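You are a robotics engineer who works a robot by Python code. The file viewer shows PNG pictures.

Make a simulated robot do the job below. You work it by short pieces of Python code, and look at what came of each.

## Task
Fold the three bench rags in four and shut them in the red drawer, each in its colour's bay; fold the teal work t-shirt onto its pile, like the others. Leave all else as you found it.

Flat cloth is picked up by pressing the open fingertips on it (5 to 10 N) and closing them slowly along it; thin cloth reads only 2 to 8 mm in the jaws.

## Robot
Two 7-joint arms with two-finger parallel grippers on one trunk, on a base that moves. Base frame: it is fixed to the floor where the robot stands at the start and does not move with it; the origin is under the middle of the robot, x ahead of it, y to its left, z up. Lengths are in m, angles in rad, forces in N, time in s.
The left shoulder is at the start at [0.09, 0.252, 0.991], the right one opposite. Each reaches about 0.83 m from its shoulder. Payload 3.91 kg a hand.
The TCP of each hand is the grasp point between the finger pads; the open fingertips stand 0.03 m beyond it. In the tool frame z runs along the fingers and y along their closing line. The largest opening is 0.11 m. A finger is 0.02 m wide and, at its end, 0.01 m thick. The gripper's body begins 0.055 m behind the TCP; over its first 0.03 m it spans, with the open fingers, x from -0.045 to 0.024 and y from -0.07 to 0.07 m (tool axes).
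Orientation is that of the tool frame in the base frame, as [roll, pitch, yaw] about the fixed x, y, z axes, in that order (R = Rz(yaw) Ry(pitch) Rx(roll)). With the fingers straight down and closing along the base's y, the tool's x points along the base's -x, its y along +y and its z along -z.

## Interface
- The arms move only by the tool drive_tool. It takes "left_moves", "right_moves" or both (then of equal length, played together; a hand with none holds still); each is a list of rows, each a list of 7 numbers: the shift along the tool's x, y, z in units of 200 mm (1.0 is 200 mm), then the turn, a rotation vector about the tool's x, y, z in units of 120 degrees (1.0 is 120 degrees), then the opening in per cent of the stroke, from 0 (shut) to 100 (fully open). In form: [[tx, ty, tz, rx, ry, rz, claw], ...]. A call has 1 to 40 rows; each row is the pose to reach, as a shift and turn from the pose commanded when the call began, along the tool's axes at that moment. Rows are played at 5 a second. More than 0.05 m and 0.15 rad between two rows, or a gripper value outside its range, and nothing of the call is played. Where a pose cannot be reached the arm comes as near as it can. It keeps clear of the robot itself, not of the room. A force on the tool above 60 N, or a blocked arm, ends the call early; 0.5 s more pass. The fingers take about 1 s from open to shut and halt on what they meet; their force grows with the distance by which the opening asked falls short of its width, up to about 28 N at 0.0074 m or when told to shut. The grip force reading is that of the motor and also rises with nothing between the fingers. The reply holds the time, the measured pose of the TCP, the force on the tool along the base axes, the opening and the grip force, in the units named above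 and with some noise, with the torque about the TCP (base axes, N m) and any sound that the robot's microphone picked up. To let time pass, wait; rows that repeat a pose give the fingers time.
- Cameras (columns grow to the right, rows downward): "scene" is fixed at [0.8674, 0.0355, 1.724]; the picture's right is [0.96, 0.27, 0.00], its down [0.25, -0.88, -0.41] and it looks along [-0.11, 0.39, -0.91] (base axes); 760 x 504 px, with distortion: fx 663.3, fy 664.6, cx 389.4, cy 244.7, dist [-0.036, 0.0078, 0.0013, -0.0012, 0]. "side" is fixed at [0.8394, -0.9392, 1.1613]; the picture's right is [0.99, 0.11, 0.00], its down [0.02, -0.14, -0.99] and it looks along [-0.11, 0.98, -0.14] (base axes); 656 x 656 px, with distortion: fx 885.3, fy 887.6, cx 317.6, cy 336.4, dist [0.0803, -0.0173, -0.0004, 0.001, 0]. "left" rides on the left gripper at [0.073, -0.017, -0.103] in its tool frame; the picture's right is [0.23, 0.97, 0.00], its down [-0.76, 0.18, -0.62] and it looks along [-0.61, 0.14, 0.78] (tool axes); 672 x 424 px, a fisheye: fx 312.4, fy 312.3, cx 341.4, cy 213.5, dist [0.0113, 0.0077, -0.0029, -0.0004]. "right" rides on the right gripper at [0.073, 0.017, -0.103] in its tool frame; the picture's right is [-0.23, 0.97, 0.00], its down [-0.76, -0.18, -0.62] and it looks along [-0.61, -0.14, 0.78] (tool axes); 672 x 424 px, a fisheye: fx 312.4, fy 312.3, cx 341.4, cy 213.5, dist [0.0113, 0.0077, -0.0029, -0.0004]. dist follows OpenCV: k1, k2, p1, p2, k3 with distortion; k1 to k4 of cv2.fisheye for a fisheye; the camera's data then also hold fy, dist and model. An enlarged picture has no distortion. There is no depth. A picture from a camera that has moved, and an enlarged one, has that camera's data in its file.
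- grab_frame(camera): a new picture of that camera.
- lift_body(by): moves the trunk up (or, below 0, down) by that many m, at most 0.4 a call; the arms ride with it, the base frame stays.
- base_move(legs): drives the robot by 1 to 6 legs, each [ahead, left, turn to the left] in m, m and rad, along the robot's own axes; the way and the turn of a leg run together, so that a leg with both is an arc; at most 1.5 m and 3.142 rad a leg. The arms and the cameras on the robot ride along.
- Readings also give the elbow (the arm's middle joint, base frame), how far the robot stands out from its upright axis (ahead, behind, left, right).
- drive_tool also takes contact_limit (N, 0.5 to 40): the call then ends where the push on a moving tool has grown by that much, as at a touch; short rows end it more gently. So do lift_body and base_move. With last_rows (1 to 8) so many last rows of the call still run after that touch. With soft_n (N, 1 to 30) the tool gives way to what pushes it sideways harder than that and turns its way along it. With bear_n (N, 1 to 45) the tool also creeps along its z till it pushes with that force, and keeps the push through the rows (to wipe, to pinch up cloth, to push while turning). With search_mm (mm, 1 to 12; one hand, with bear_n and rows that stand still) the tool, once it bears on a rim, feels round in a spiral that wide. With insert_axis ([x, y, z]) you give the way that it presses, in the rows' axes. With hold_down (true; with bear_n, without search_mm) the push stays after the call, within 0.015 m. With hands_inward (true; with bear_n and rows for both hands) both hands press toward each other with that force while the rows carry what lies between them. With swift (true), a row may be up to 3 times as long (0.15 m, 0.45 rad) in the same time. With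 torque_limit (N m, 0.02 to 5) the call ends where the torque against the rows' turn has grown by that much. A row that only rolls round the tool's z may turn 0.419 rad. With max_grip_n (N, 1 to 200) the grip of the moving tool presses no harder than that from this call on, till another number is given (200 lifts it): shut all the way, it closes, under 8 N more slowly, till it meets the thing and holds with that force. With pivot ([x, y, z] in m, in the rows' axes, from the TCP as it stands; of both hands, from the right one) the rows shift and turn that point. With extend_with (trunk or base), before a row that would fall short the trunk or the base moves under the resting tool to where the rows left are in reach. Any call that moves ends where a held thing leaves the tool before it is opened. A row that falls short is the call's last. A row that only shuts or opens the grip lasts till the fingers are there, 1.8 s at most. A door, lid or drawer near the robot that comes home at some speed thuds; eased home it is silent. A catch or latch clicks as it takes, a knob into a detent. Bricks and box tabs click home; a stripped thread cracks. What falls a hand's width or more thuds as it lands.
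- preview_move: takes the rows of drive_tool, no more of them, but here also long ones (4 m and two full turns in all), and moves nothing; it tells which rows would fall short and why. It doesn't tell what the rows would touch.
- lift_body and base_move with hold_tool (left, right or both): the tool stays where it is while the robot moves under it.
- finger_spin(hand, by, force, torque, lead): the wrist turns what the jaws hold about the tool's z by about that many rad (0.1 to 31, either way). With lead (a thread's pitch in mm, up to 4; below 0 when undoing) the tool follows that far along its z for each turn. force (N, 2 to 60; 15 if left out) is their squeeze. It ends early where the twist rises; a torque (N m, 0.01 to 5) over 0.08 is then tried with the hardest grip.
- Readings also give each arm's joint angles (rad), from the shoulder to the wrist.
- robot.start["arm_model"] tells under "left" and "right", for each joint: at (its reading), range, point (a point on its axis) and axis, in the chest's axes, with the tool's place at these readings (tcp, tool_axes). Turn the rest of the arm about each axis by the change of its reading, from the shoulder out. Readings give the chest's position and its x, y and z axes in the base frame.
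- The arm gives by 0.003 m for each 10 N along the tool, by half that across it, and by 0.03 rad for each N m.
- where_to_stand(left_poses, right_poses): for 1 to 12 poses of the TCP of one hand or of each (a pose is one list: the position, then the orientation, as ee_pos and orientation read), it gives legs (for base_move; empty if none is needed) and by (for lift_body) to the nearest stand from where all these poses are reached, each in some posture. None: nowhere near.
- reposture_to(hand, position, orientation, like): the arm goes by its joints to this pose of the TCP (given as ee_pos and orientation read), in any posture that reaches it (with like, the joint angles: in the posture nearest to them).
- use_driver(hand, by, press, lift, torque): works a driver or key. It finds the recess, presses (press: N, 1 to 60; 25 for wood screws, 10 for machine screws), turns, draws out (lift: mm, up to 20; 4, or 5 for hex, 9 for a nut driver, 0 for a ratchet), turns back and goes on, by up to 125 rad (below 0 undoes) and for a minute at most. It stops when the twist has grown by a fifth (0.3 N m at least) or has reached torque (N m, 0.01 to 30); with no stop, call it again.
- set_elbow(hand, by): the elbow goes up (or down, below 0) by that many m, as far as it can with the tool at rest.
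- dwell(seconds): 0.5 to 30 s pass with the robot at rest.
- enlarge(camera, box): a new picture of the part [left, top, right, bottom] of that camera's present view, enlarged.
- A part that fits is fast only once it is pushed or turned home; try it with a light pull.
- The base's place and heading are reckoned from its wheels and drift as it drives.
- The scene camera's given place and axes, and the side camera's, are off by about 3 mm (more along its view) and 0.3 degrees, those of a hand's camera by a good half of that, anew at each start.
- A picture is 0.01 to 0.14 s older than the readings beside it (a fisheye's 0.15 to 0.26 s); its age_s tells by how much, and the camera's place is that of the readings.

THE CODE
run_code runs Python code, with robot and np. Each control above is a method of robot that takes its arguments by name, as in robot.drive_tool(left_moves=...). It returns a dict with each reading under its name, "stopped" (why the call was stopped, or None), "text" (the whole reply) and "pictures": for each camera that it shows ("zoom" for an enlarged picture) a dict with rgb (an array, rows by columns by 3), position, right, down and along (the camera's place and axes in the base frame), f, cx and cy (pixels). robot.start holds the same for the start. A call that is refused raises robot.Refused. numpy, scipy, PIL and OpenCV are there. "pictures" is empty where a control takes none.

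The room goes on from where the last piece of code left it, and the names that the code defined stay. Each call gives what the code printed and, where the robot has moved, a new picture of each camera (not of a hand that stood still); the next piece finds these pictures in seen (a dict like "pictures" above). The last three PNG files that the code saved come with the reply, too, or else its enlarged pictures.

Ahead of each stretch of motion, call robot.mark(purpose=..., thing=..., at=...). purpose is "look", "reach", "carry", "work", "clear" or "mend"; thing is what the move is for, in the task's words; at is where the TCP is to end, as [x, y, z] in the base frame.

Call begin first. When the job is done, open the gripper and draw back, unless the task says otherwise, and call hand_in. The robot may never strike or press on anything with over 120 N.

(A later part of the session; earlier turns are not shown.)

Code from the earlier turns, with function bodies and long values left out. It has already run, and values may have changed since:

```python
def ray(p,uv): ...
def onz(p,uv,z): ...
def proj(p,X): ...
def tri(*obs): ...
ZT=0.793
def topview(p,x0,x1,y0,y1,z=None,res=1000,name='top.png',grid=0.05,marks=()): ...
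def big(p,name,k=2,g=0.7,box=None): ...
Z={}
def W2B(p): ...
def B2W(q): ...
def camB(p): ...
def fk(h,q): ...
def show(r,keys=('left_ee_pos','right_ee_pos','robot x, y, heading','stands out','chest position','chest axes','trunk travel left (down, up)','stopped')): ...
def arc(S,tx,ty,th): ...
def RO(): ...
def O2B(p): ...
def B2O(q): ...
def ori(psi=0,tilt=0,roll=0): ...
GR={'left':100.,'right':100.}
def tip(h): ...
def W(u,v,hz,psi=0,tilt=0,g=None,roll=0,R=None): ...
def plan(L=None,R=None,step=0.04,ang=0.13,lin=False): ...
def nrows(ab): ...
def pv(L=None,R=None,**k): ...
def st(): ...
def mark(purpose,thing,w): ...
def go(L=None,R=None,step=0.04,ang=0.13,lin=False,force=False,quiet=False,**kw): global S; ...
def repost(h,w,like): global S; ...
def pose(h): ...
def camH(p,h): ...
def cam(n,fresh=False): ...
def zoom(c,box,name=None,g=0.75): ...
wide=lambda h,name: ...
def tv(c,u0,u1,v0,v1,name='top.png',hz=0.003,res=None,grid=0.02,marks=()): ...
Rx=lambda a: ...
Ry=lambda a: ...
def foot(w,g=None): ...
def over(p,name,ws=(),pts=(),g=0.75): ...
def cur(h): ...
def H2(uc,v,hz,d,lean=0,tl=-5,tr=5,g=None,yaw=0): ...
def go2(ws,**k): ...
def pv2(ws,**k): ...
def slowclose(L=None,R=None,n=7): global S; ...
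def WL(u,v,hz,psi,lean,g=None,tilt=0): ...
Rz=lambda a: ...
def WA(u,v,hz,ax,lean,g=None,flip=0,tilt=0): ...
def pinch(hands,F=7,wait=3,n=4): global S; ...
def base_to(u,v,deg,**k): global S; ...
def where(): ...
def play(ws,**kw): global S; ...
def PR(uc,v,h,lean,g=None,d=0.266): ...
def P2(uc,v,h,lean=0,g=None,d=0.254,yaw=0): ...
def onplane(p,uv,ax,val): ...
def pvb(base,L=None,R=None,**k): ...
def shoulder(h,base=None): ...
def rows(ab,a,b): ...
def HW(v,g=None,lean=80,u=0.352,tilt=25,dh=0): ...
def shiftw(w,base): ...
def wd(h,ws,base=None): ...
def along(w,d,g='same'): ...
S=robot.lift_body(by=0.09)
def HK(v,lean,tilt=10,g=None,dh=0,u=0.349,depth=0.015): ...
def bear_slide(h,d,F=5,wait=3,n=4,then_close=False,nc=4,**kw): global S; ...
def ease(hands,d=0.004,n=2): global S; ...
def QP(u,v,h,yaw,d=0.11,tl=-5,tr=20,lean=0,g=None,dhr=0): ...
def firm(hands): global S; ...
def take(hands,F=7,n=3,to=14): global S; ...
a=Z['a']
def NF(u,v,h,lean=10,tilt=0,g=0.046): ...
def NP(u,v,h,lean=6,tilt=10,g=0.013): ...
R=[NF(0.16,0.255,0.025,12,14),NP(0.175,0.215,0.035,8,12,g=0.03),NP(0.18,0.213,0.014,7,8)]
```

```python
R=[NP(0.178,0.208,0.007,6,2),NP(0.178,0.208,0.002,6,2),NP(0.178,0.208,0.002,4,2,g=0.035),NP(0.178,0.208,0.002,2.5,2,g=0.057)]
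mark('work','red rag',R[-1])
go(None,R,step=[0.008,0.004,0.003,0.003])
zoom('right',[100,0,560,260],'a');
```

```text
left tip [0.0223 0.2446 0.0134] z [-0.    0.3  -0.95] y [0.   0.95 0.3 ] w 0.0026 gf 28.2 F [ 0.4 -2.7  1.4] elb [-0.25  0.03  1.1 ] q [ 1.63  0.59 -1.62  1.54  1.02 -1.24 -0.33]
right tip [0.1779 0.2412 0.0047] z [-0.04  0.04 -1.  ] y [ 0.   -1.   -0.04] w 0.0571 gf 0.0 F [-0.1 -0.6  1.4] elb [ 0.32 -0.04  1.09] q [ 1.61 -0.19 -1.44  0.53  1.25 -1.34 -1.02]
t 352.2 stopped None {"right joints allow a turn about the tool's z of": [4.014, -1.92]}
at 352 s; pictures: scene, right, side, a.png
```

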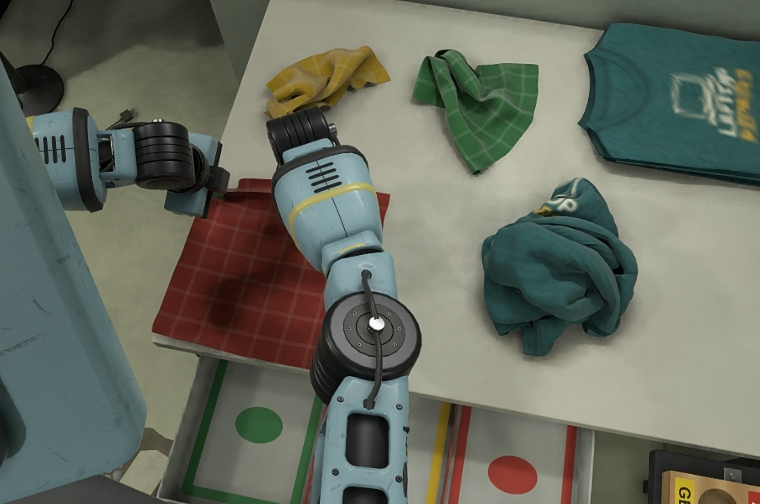

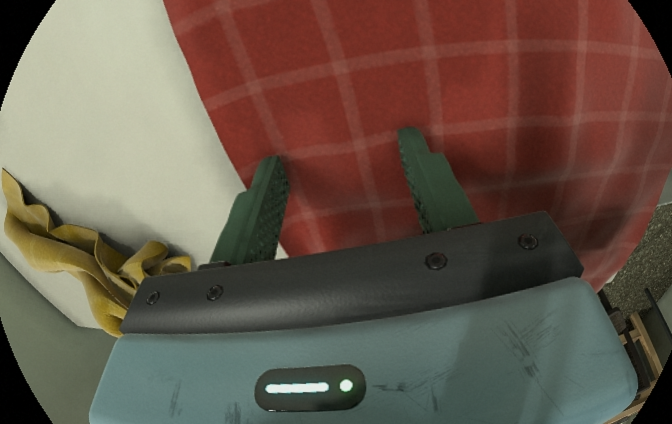

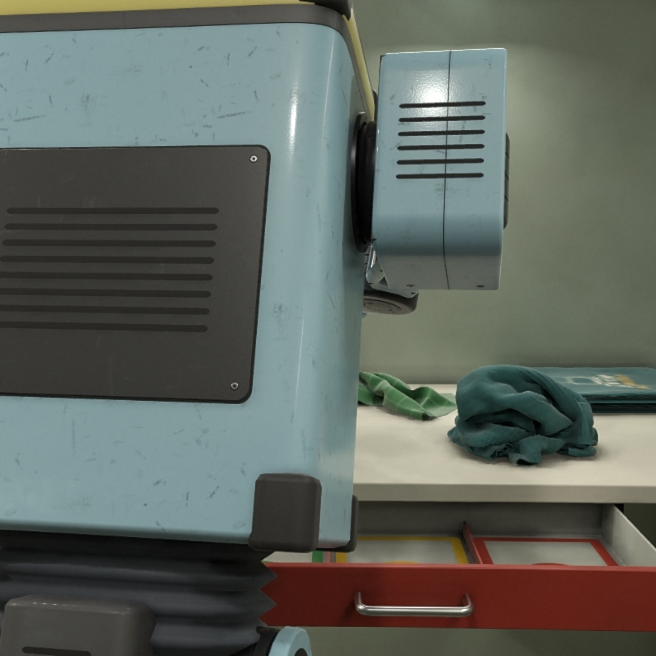

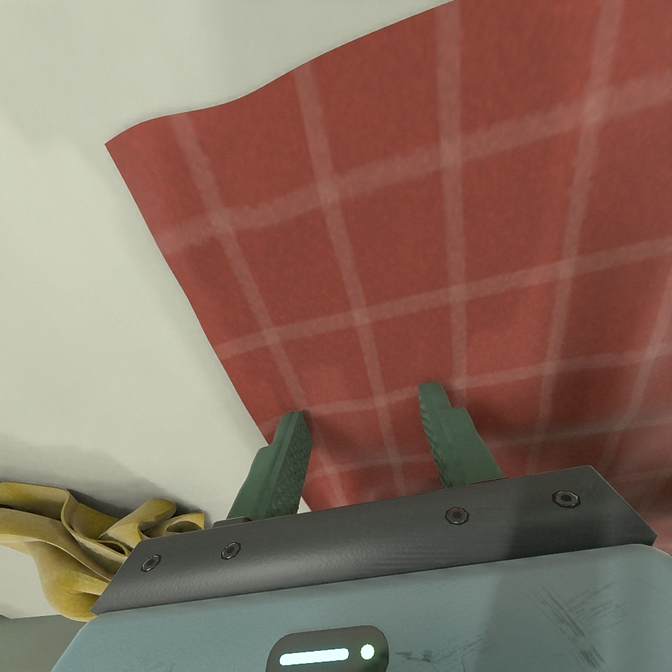

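```python
L=[WL(0.0225,0.246,0.018,-90,16,g=0.028),WL(0.022,0.245,0.055,-90,8,g=0.044),WL(0.018,0.15,0.05,-90,0,g=0.044)]
R=[WL(0.178,0.241,0.02,90,2),WL(0.21,0.21,0.045,90,0,g=0.044),WL(0.272,0.145,0.05,90,0,g=0.044)]
mark('reach','red rag',L[-1])
go(L,R,step=[0.02,0.03,0.04])
tv('left',-0.05,0.2,-0.02,0.32,'b.png');tv('right',0.1,0.35,-0.02,0.32,'c.png');
```

```text
left tip [0.0182 0.15   0.0502] z [ 0. -0. -1.] y [ 0.  1. -0.] w 0.0449 gf 0.1 F [ 0.6 -2.5  1.5] elb [-0.27  0.03  1.11] q [ 1.67  0.67 -1.56  1.74  1.34 -1.44 -0.32]
right tip [0.2722 0.1452 0.0482] z [ 0.    0.01 -1.  ] y [-0.   -1.   -0.01] w 0.0432 gf 0.1 F [ 0.1 -0.2  0. ] elb [ 0.49 -0.07  1.09] q [ 1.61  0.35 -1.45  1.46  1.25 -1.53 -0.65]
t 354.2 stopped None {"left joints allow a turn about the tool's z of": [2.618, -3.665], "right joints allow a turn about the tool's z of": [4.014, -2.269]}
at 354 s; pictures: scene, right, left, side, b.png, c.png
```

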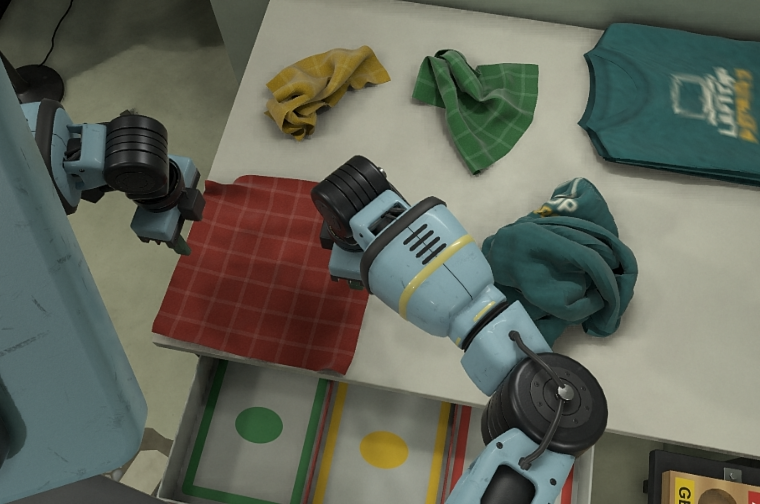

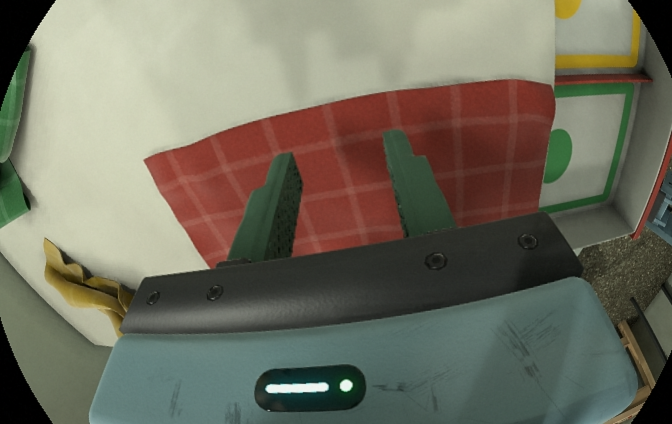

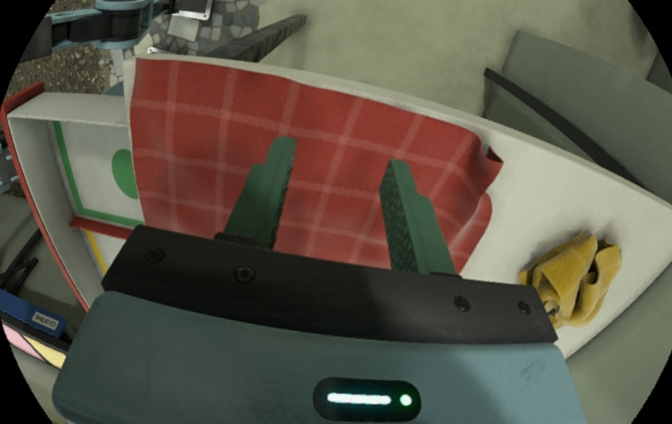

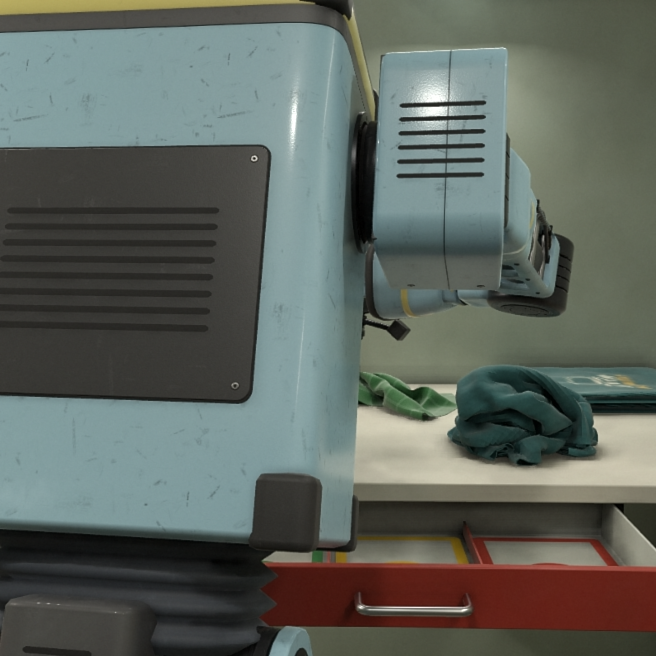

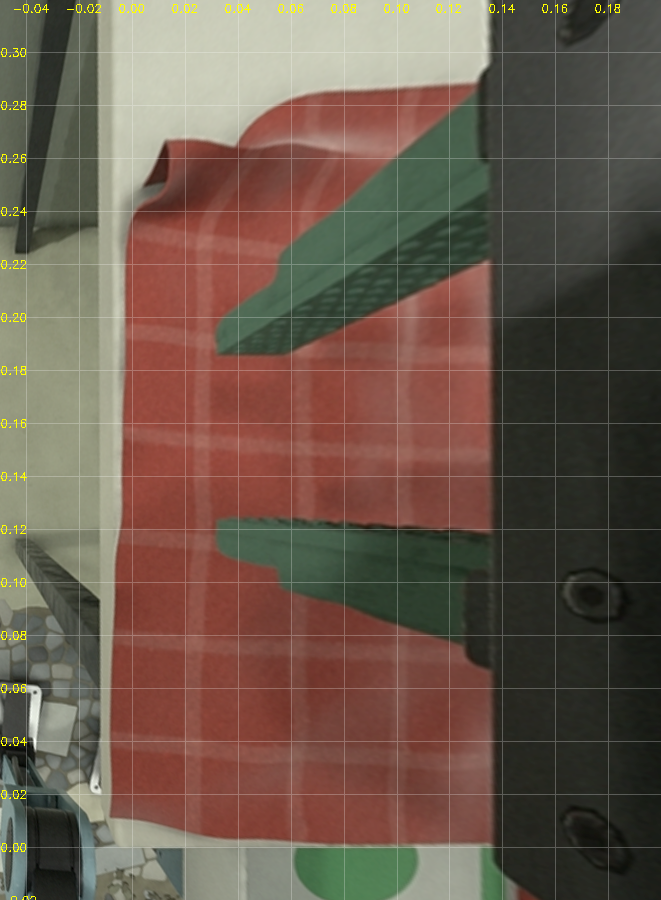

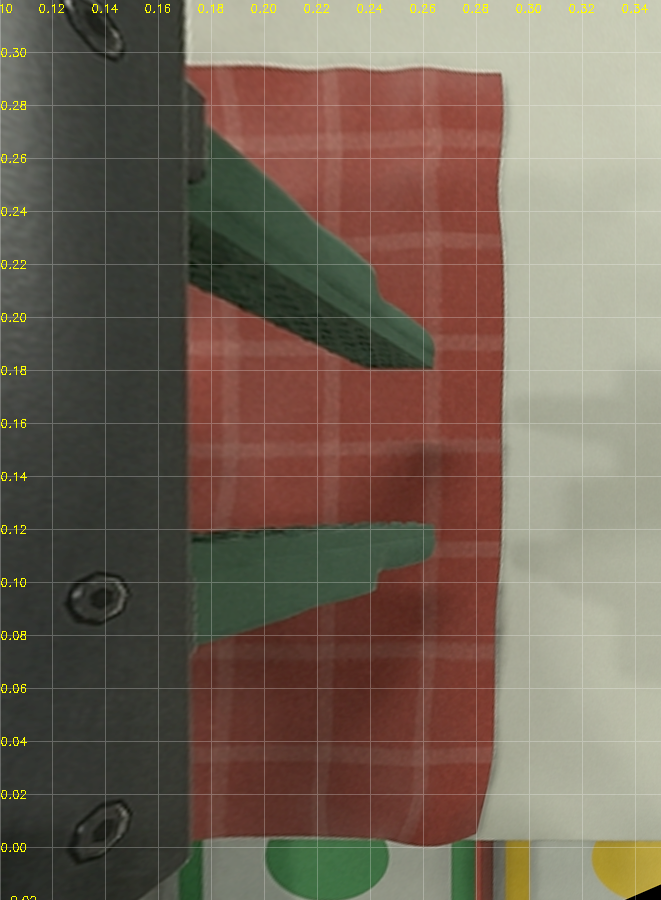

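```python
ws=[(WL(0.014,0.143,0.003,-92,0,g=0.044),WL(0.273,0.1378,0.004,90,0,g=0.044))]
mark('reach','red rag',ws[-1][0])
go2(ws,step=0.025,quiet=True)
mark('work','red rag',ws[-1][0])
take(['left','right'],F=7)
if firm(['left','right']):
    ws=[P2(0.1435,0.14,0.06,yaw=-1,d=0.257),P2(0.1435,0.13,0.135,d=0.257),P2(0.1435,0.05,0.155,-5,d=0.257)]
    mark('work','red rag',ws[-1][0])
    go2(ws,step=0.025)
    zoom('right',[280,50,400,170],'a');zoom('left',[290,50,400,160],'b')
```

```text
pressed [('left', 0.0009, 7.8, 0.0145), ('right', 0.003, 7.8, 0.0154)] 357.3
left tip [0.0144 0.1427 0.001 ] z [ 0.  0. -1.] y [0.04 1.   0.  ] w 0.0023 gf 28.3 F [ 0.8 -3.3  5.4] elb [-0.27  0.02  1.09] q [ 1.58  0.66 -1.6   1.7   1.25 -1.37 -0.36]
right tip [0.272  0.1376 0.003 ] z [-0.  0. -1.] y [ 0. -1. -0.] w 0.0041 gf 4.2 F [-0.6 -1.3  5.7] elb [ 0.49 -0.07  1.06] q [ 1.53  0.34 -1.48  1.42  1.2  -1.47 -0.66]
t 362.7 stopped None {'left_mean force': [1.08, -3.2, 5.5], 'right_mean force': [-0.29, -1.39, 5.89], "left joints allow a turn about the tool's z of": [2.618, -3.491], "right joints allow a turn about the tool's z of": [4.363, -2.269]}
shut [('right', 0.0026, 27.7)] 363.6
left tip [0.0151 0.0508 0.1526] z [-0.01 -0.09 -1.  ] y [-0.    1.   -0.09] w 0.0023 gf 28.0 F [ 0.2 -2.7  1.4] elb [-0.3   0.02  1.15] q [ 1.78  0.76 -1.44  2.11  1.57 -1.66 -0.06]
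right tip [0.2723 0.0501 0.1488] z [ 0.   -0.09 -1.  ] y [-0.01 -1.    0.09] w 0.0026 gf 27.6 F [-0.4 -0.2 -0.4] elb [ 0.54 -0.08  1.13] q [ 1.74  0.48 -1.4   1.85  1.51 -1.74 -0.38]
t 365.9 stopped None {"left joints allow a turn about the tool's z of": [2.793, -2.967], "right joints allow a turn about the tool's z of": [3.316, -2.618]}
at 368 s; pictures: scene, right, left, side, a.png, b.png
```

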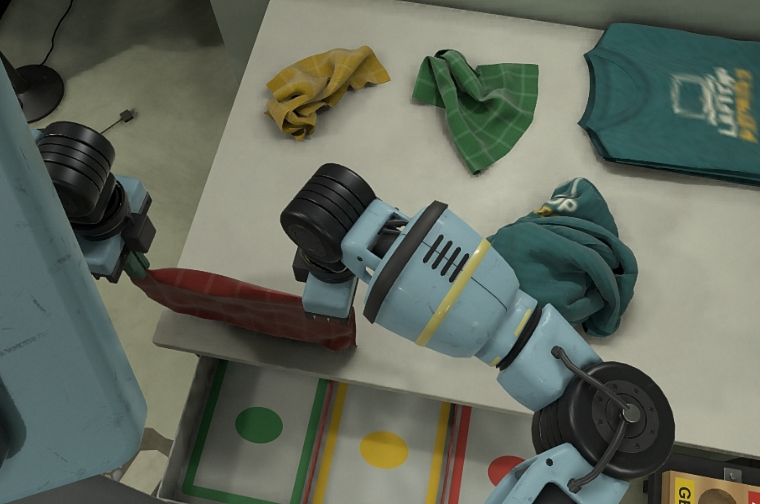

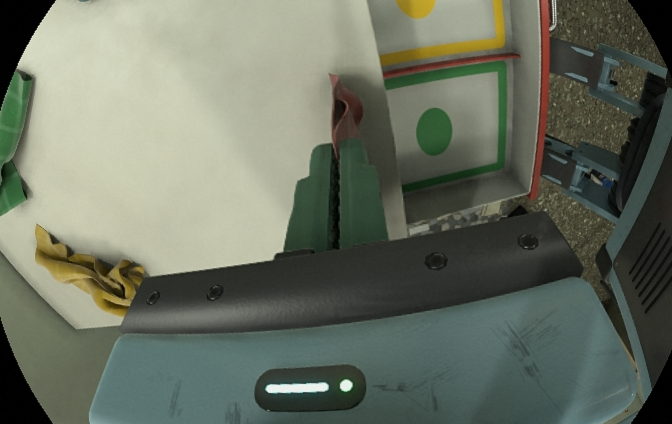

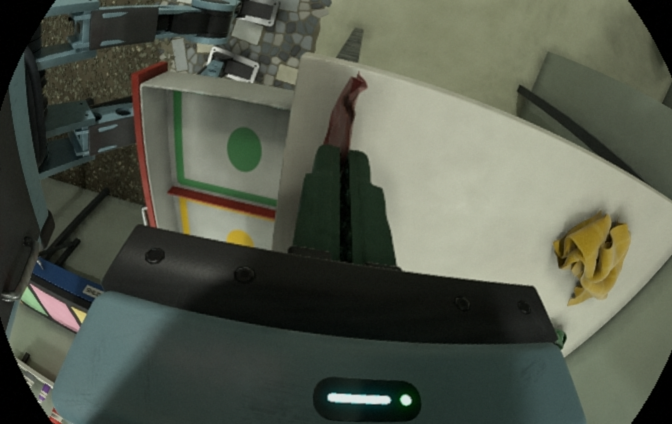

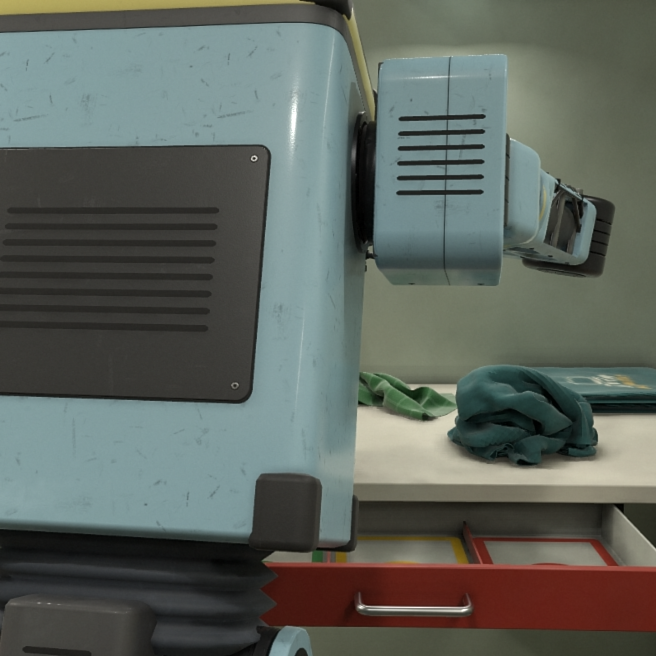

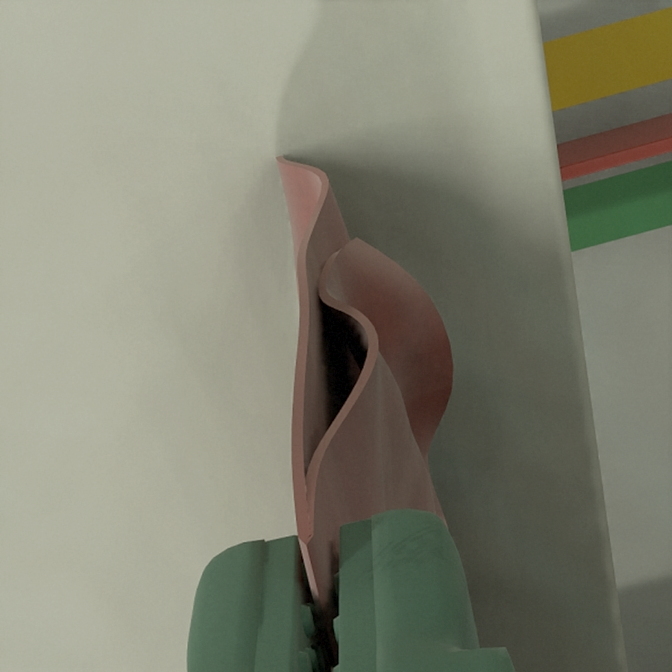

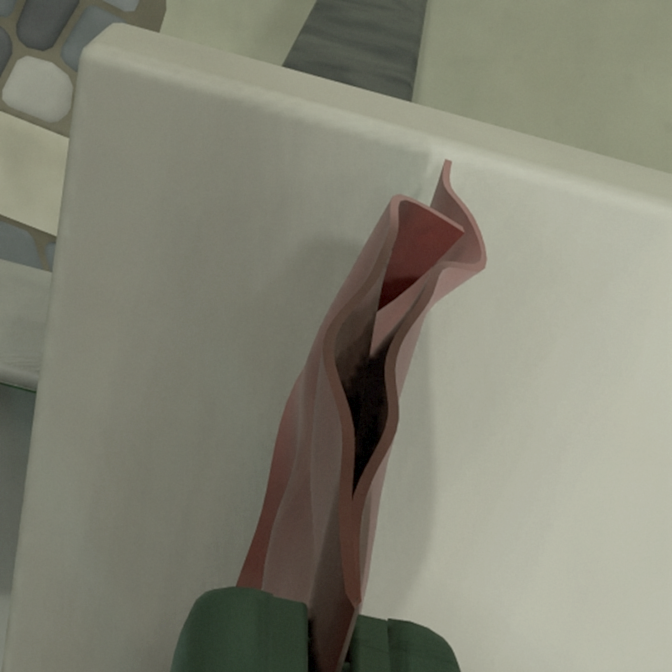

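```python
def take(hands,F=7,n=3,to=14):
    global S
    kw={}
    for h in hands:
        g=GR[h];kw[h+'_moves']=[[0]*6+[g]]*2+[[0]*6+[float(x)] for x in np.linspace(g,to,n+1)[1:]]
    S=robot.drive_tool(**kw,bear_n=F)
    print('pressed',[(h,round(float(tip(h)[2]-ZT),4),S[h+'_wrist_force'][2],S[h+'_width']) for h in hands],S['clock'])
    S=robot.drive_tool(**{h+'_moves':[[0,0,-0.0028/0.2,0,0,0,0]]*2 for h in hands})
    for h in hands: GR[h]=0.
    st()
ws=[P2(0.14,-0.02,0.15,-5,d=0.257),P2(0.14,-0.02,0.10,-8,d=0.257),P2(0.14,0.045,0.06,-14,d=0.257),P2(0.14,0.11,0.028,-18,d=0.257),P2(0.14,0.158,0.013,-18,d=0.257)]
print(pv2(ws,step=0.025))
mark('work','red rag',ws[-1][0])
go2(ws,step=0.025)
tv('left',-0.04,0.2,-0.02,0.22,'b.png');tv('right',0.08,0.32,-0.02,0.22,'c.png');tv('scene',-0.04,0.32,-0.02,0.22,'a.png');
```

```text
(14, 'every row is in reach')
left tip [0.0122 0.1575 0.014 ] z [ 0.   -0.31 -0.95] y [ 0.    0.95 -0.31] w 0.0023 gf 28.1 F [-0.1 -2.5  1.1] elb [-0.23  0.04  1.09] q [ 1.59  0.54 -1.52  1.33  1.57 -1.55 -0.62]
right tip [0.2678 0.1578 0.0138] z [-0.   -0.31 -0.95] y [ 0.01 -0.95  0.31] w 0.0023 gf 28.1 F [-0.  -0.4 -0.1] elb [ 0.41 -0.04  1.08] q [ 1.61  0.07 -1.48  0.82  1.46 -1.66 -0.99]
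t 371.1 stopped None {"left joints allow a turn about the tool's z of": [2.269, -3.491], "right joints allow a turn about the tool's z of": [4.014, -1.92]}
at 371 s; pictures: scene, right, left, side, b.png, c.png, a.png
```

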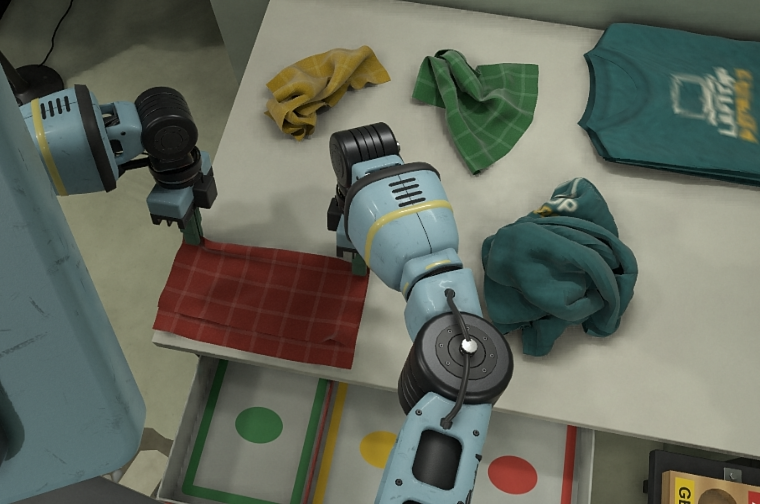

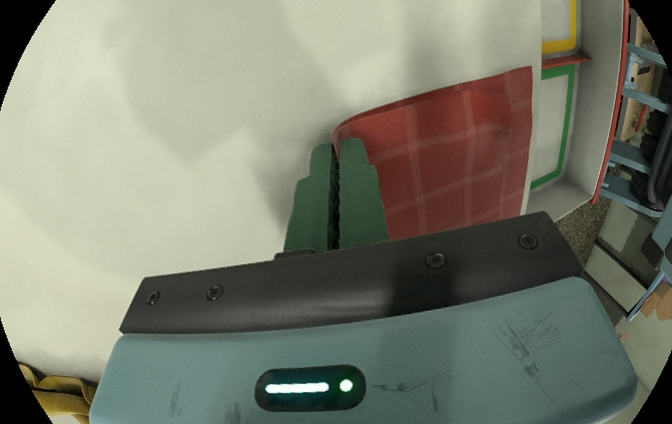

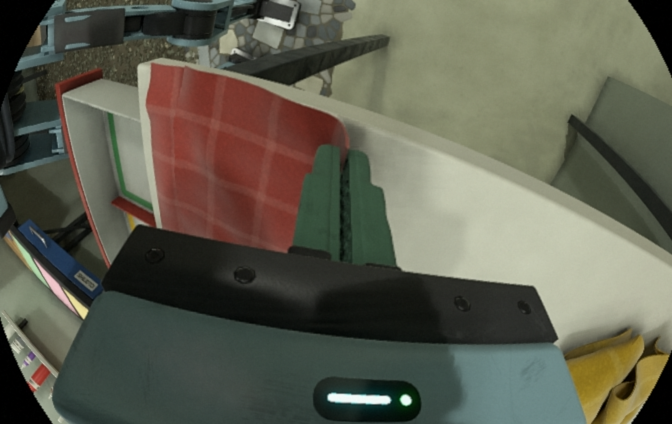

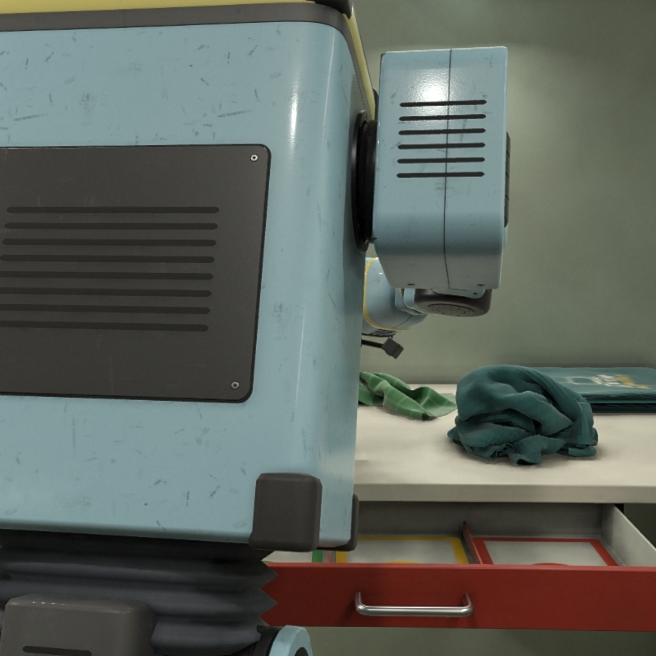

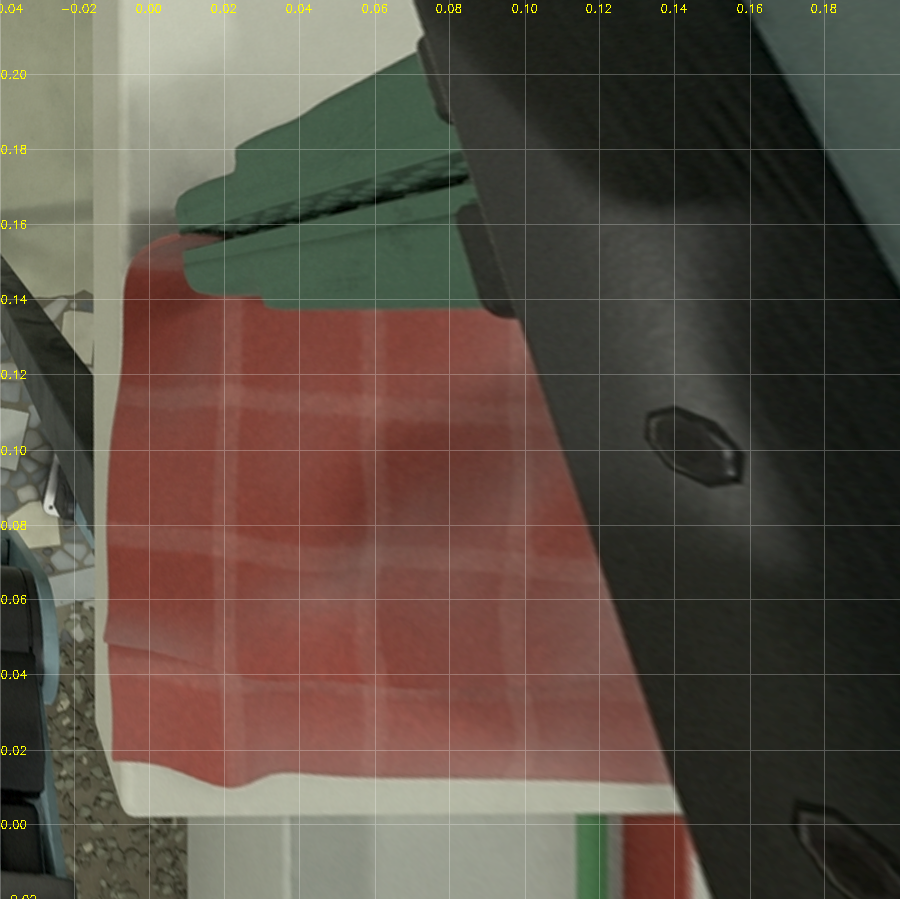

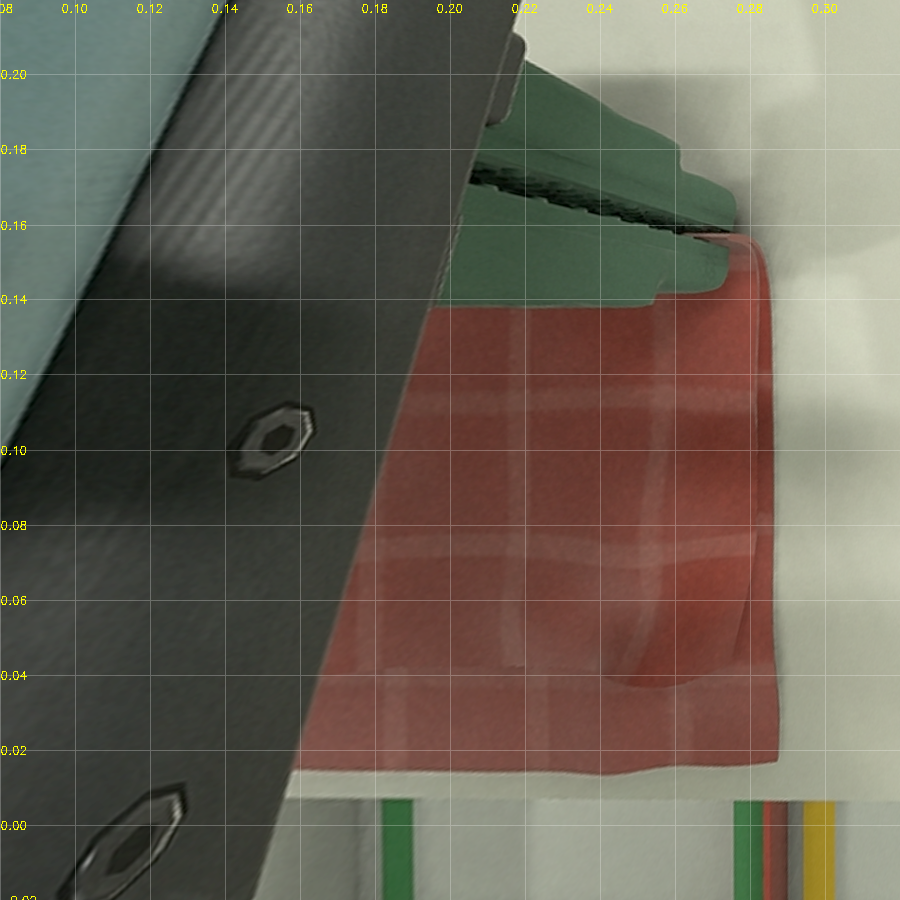

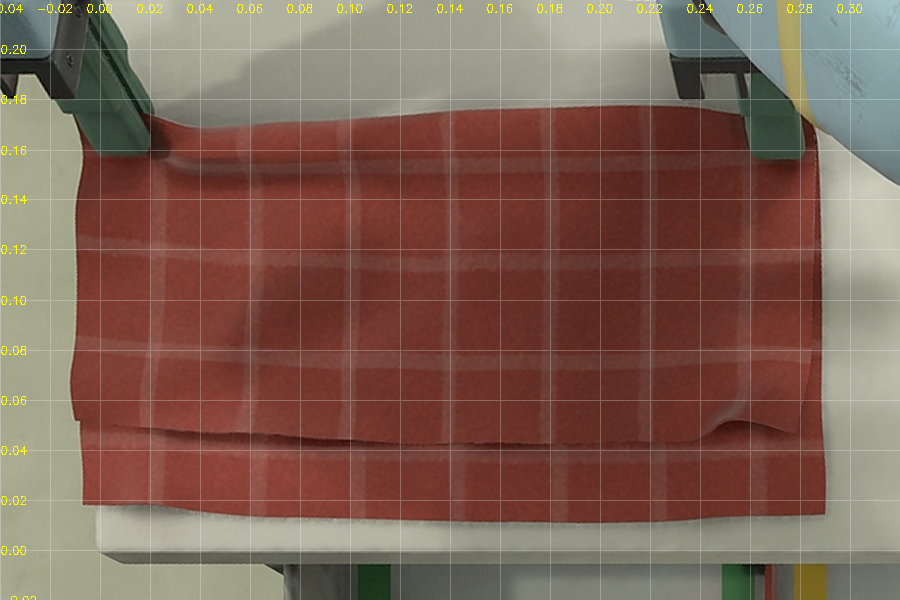

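```python
ws=[P2(0.14,0.161,0.017,-18,g=0.026,d=0.257),P2(0.14,0.172,0.05,-10,g=0.028,d=0.257),P2(0.14,0.11,0.06,0,g=0.028,d=0.22),P2(0.138,0.042,0.03,2,g=0.028,d=0.175)]
mark('reach','red rag',ws[-1][0])
go2(ws,step=[0.02,0.025,0.04,0.035])
tv('left',-0.04,0.16,-0.02,0.2,'b.png');tv('right',0.12,0.32,-0.02,0.2,'c.png');
```

```text
left tip [0.0504 0.0421 0.029 ] z [-0.01  0.04 -1.  ] y [-0.    1.    0.04] w 0.0273 gf 0.1 F [ 0.5 -2.7  1.4] elb [-0.27  0.03  1.09] q [ 1.6   0.64 -1.64  2.07  1.15 -1.47  0.07]
right tip [0.2249 0.0421 0.0295] z [-0.    0.04 -1.  ] y [ 0.   -1.   -0.04] w 0.0273 gf 0.1 F [-0.1 -0.1  0.2] elb [ 0.51 -0.08  1.08] q [ 1.58  0.4  -1.59  1.85  1.17 -1.5  -0.27]
t 373.0 stopped None {"left joints allow a turn about the tool's z of": [3.142, -3.316], "right joints allow a turn about the tool's z of": [3.665, -2.793]}
at 373 s; pictures: scene, right, left, side, b.png, c.png
```

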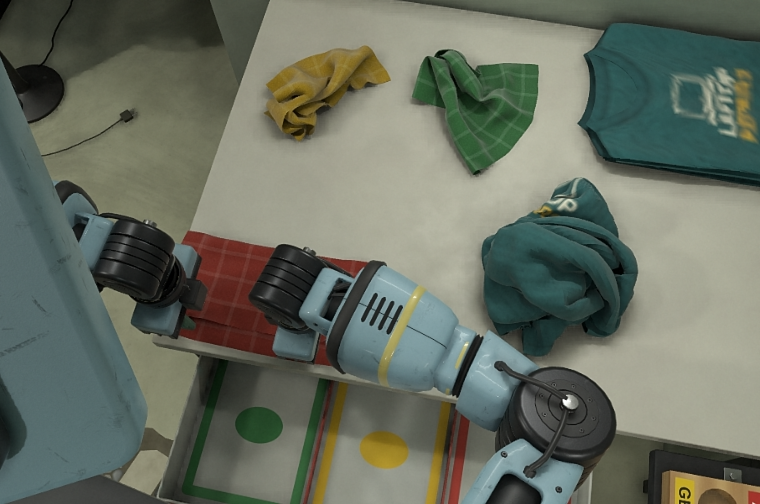

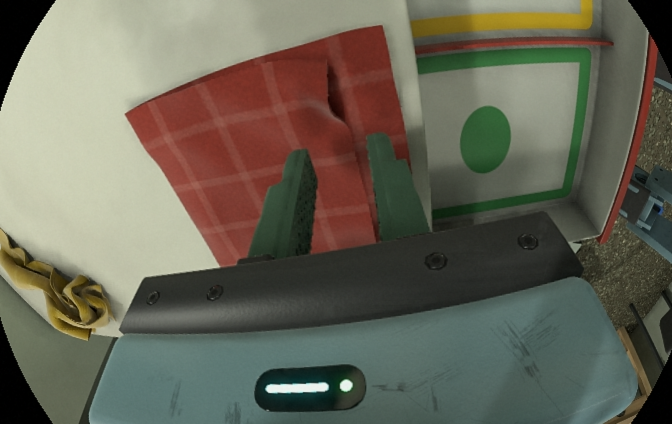

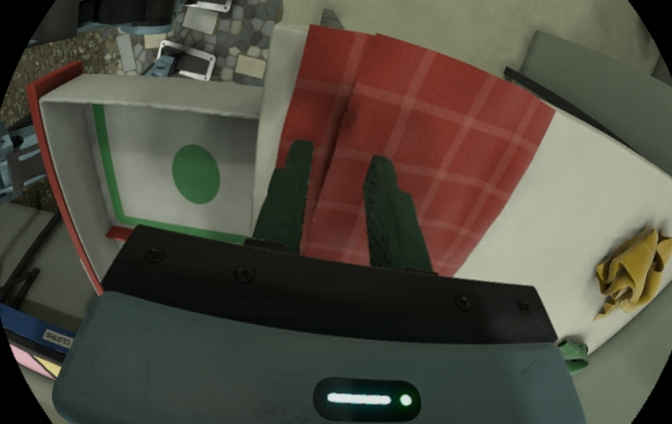

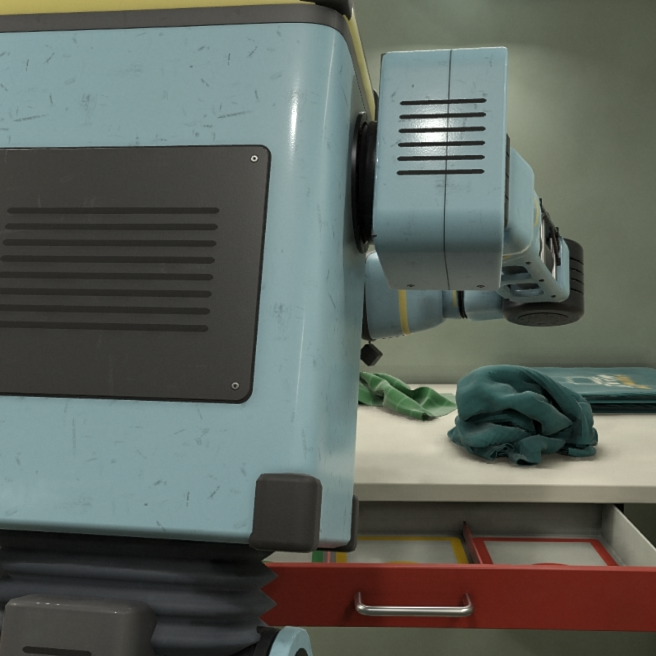

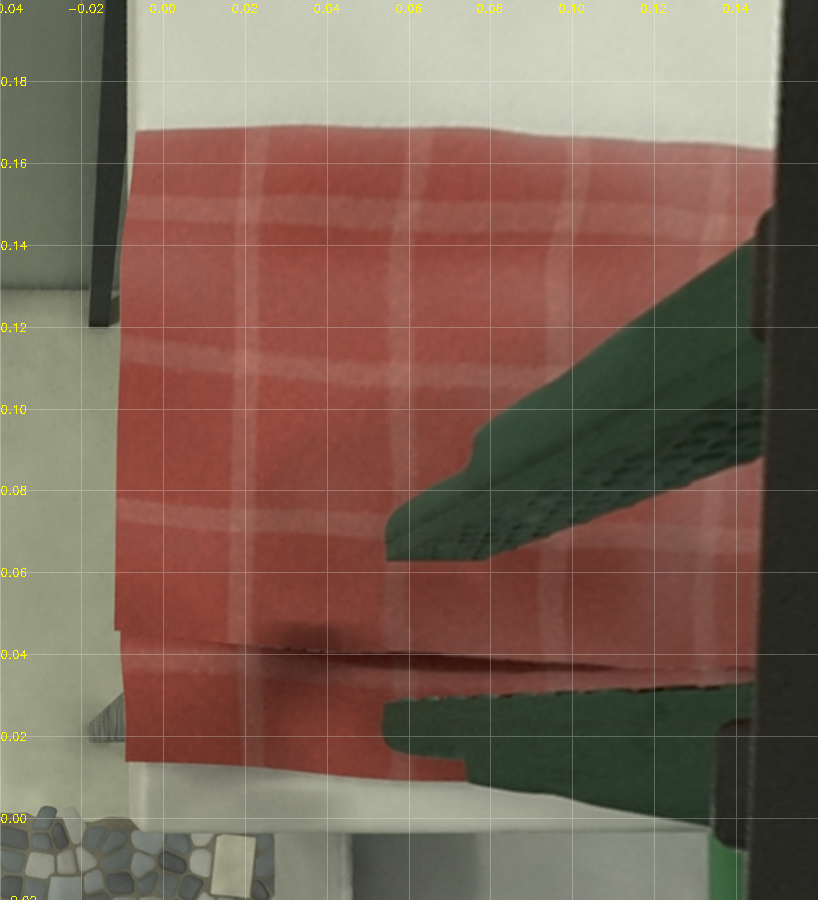

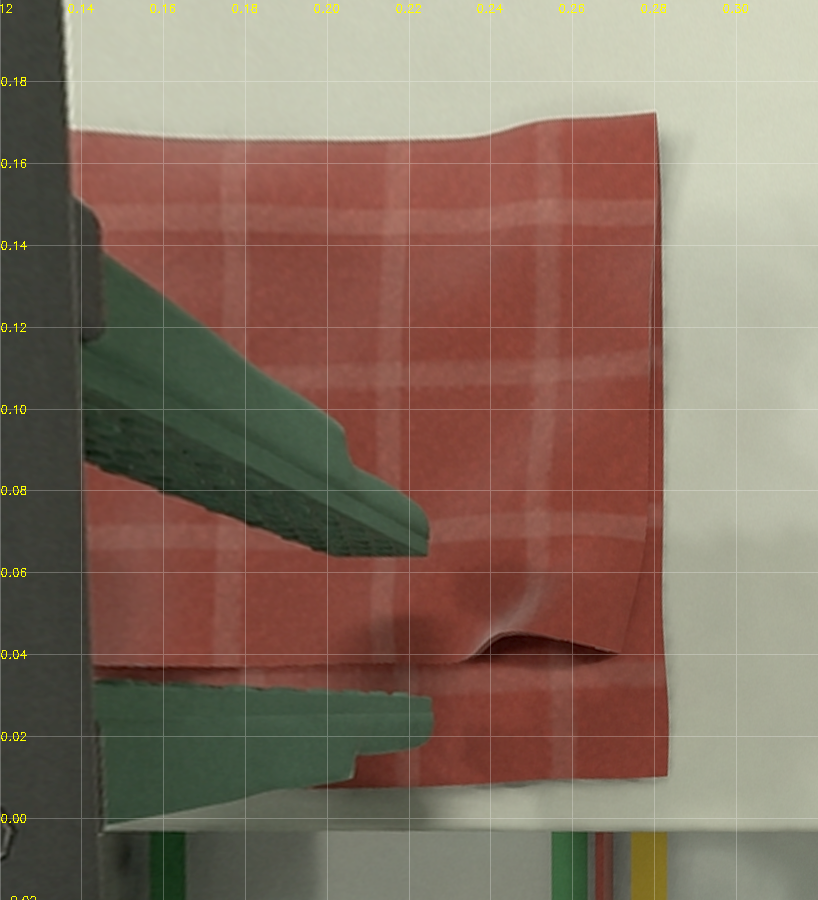

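```python
def PP(vl,vr,hl,hr,g): return (WL(0.05,vl,hl,-90,1.5,g=g),WL(0.218,vr,hr,90,1.5,g=g))
ws=[PP(0.0355,0.0335,0.008,0.010,0.029),PP(0.0355,0.0335,0.0003,0.0025,0.029)]
mark('work','red rag',ws[-1][0])
go2(ws,step=[0.015,0.004])
go2([PP(0.0275,0.0255,0.0003,0.0025,0.013)],step=0.002)
tv('left',-0.04,0.16,-0.02,0.2,'b.png');tv('right',0.12,0.32,-0.02,0.2,'c.png');zoom('right',[250,20,450,220],'a');
```

```text
left tip [0.0498 0.0359 0.0014] z [ 0.01  0.03 -1.  ] y [-0.    1.    0.03] w 0.0273 gf 0.2 F [-0.2 -2.4  3.8] elb [-0.27  0.02  1.08] q [ 1.54  0.64 -1.67  2.04  1.11 -1.42  0.05]
right tip [0.2183 0.0331 0.0035] z [ 0.    0.02 -1.  ] y [ 0.   -1.   -0.02] w 0.0273 gf 0.0 F [ 0.2 -0.2  3. ] elb [ 0.5  -0.08  1.06] q [ 1.54  0.37 -1.62  1.82  1.13 -1.48 -0.26]
t 374.2 stopped None {"left joints allow a turn about the tool's z of": [3.142, -3.316], "right joints allow a turn about the tool's z of": [3.665, -2.793]}
left tip [0.0501 0.0282 0.0013] z [ 0.    0.03 -1.  ] y [-0.    1.    0.03] w 0.013 gf 0.7 F [ 0.7 -1.2  6.8] elb [-0.27  0.02  1.07] q [ 1.54  0.64 -1.67  2.06  1.09 -1.44  0.08]
right tip [0.2175 0.0266 0.0031] z [-0.    0.03 -1.  ] y [-0.01 -1.   -0.03] w 0.0125 gf 1.4 F [0.1 1.  4.7] elb [ 0.5  -0.08  1.06] q [ 1.53  0.38 -1.62  1.85  1.12 -1.48 -0.23]
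t 375.6 stopped None {"left joints allow a turn about the tool's z of": [3.316, -3.316], "right joints allow a turn about the tool's z of": [3.665, -2.793]}
at 376 s; pictures: scene, right, left, side, b.png, c.png, a.png
```

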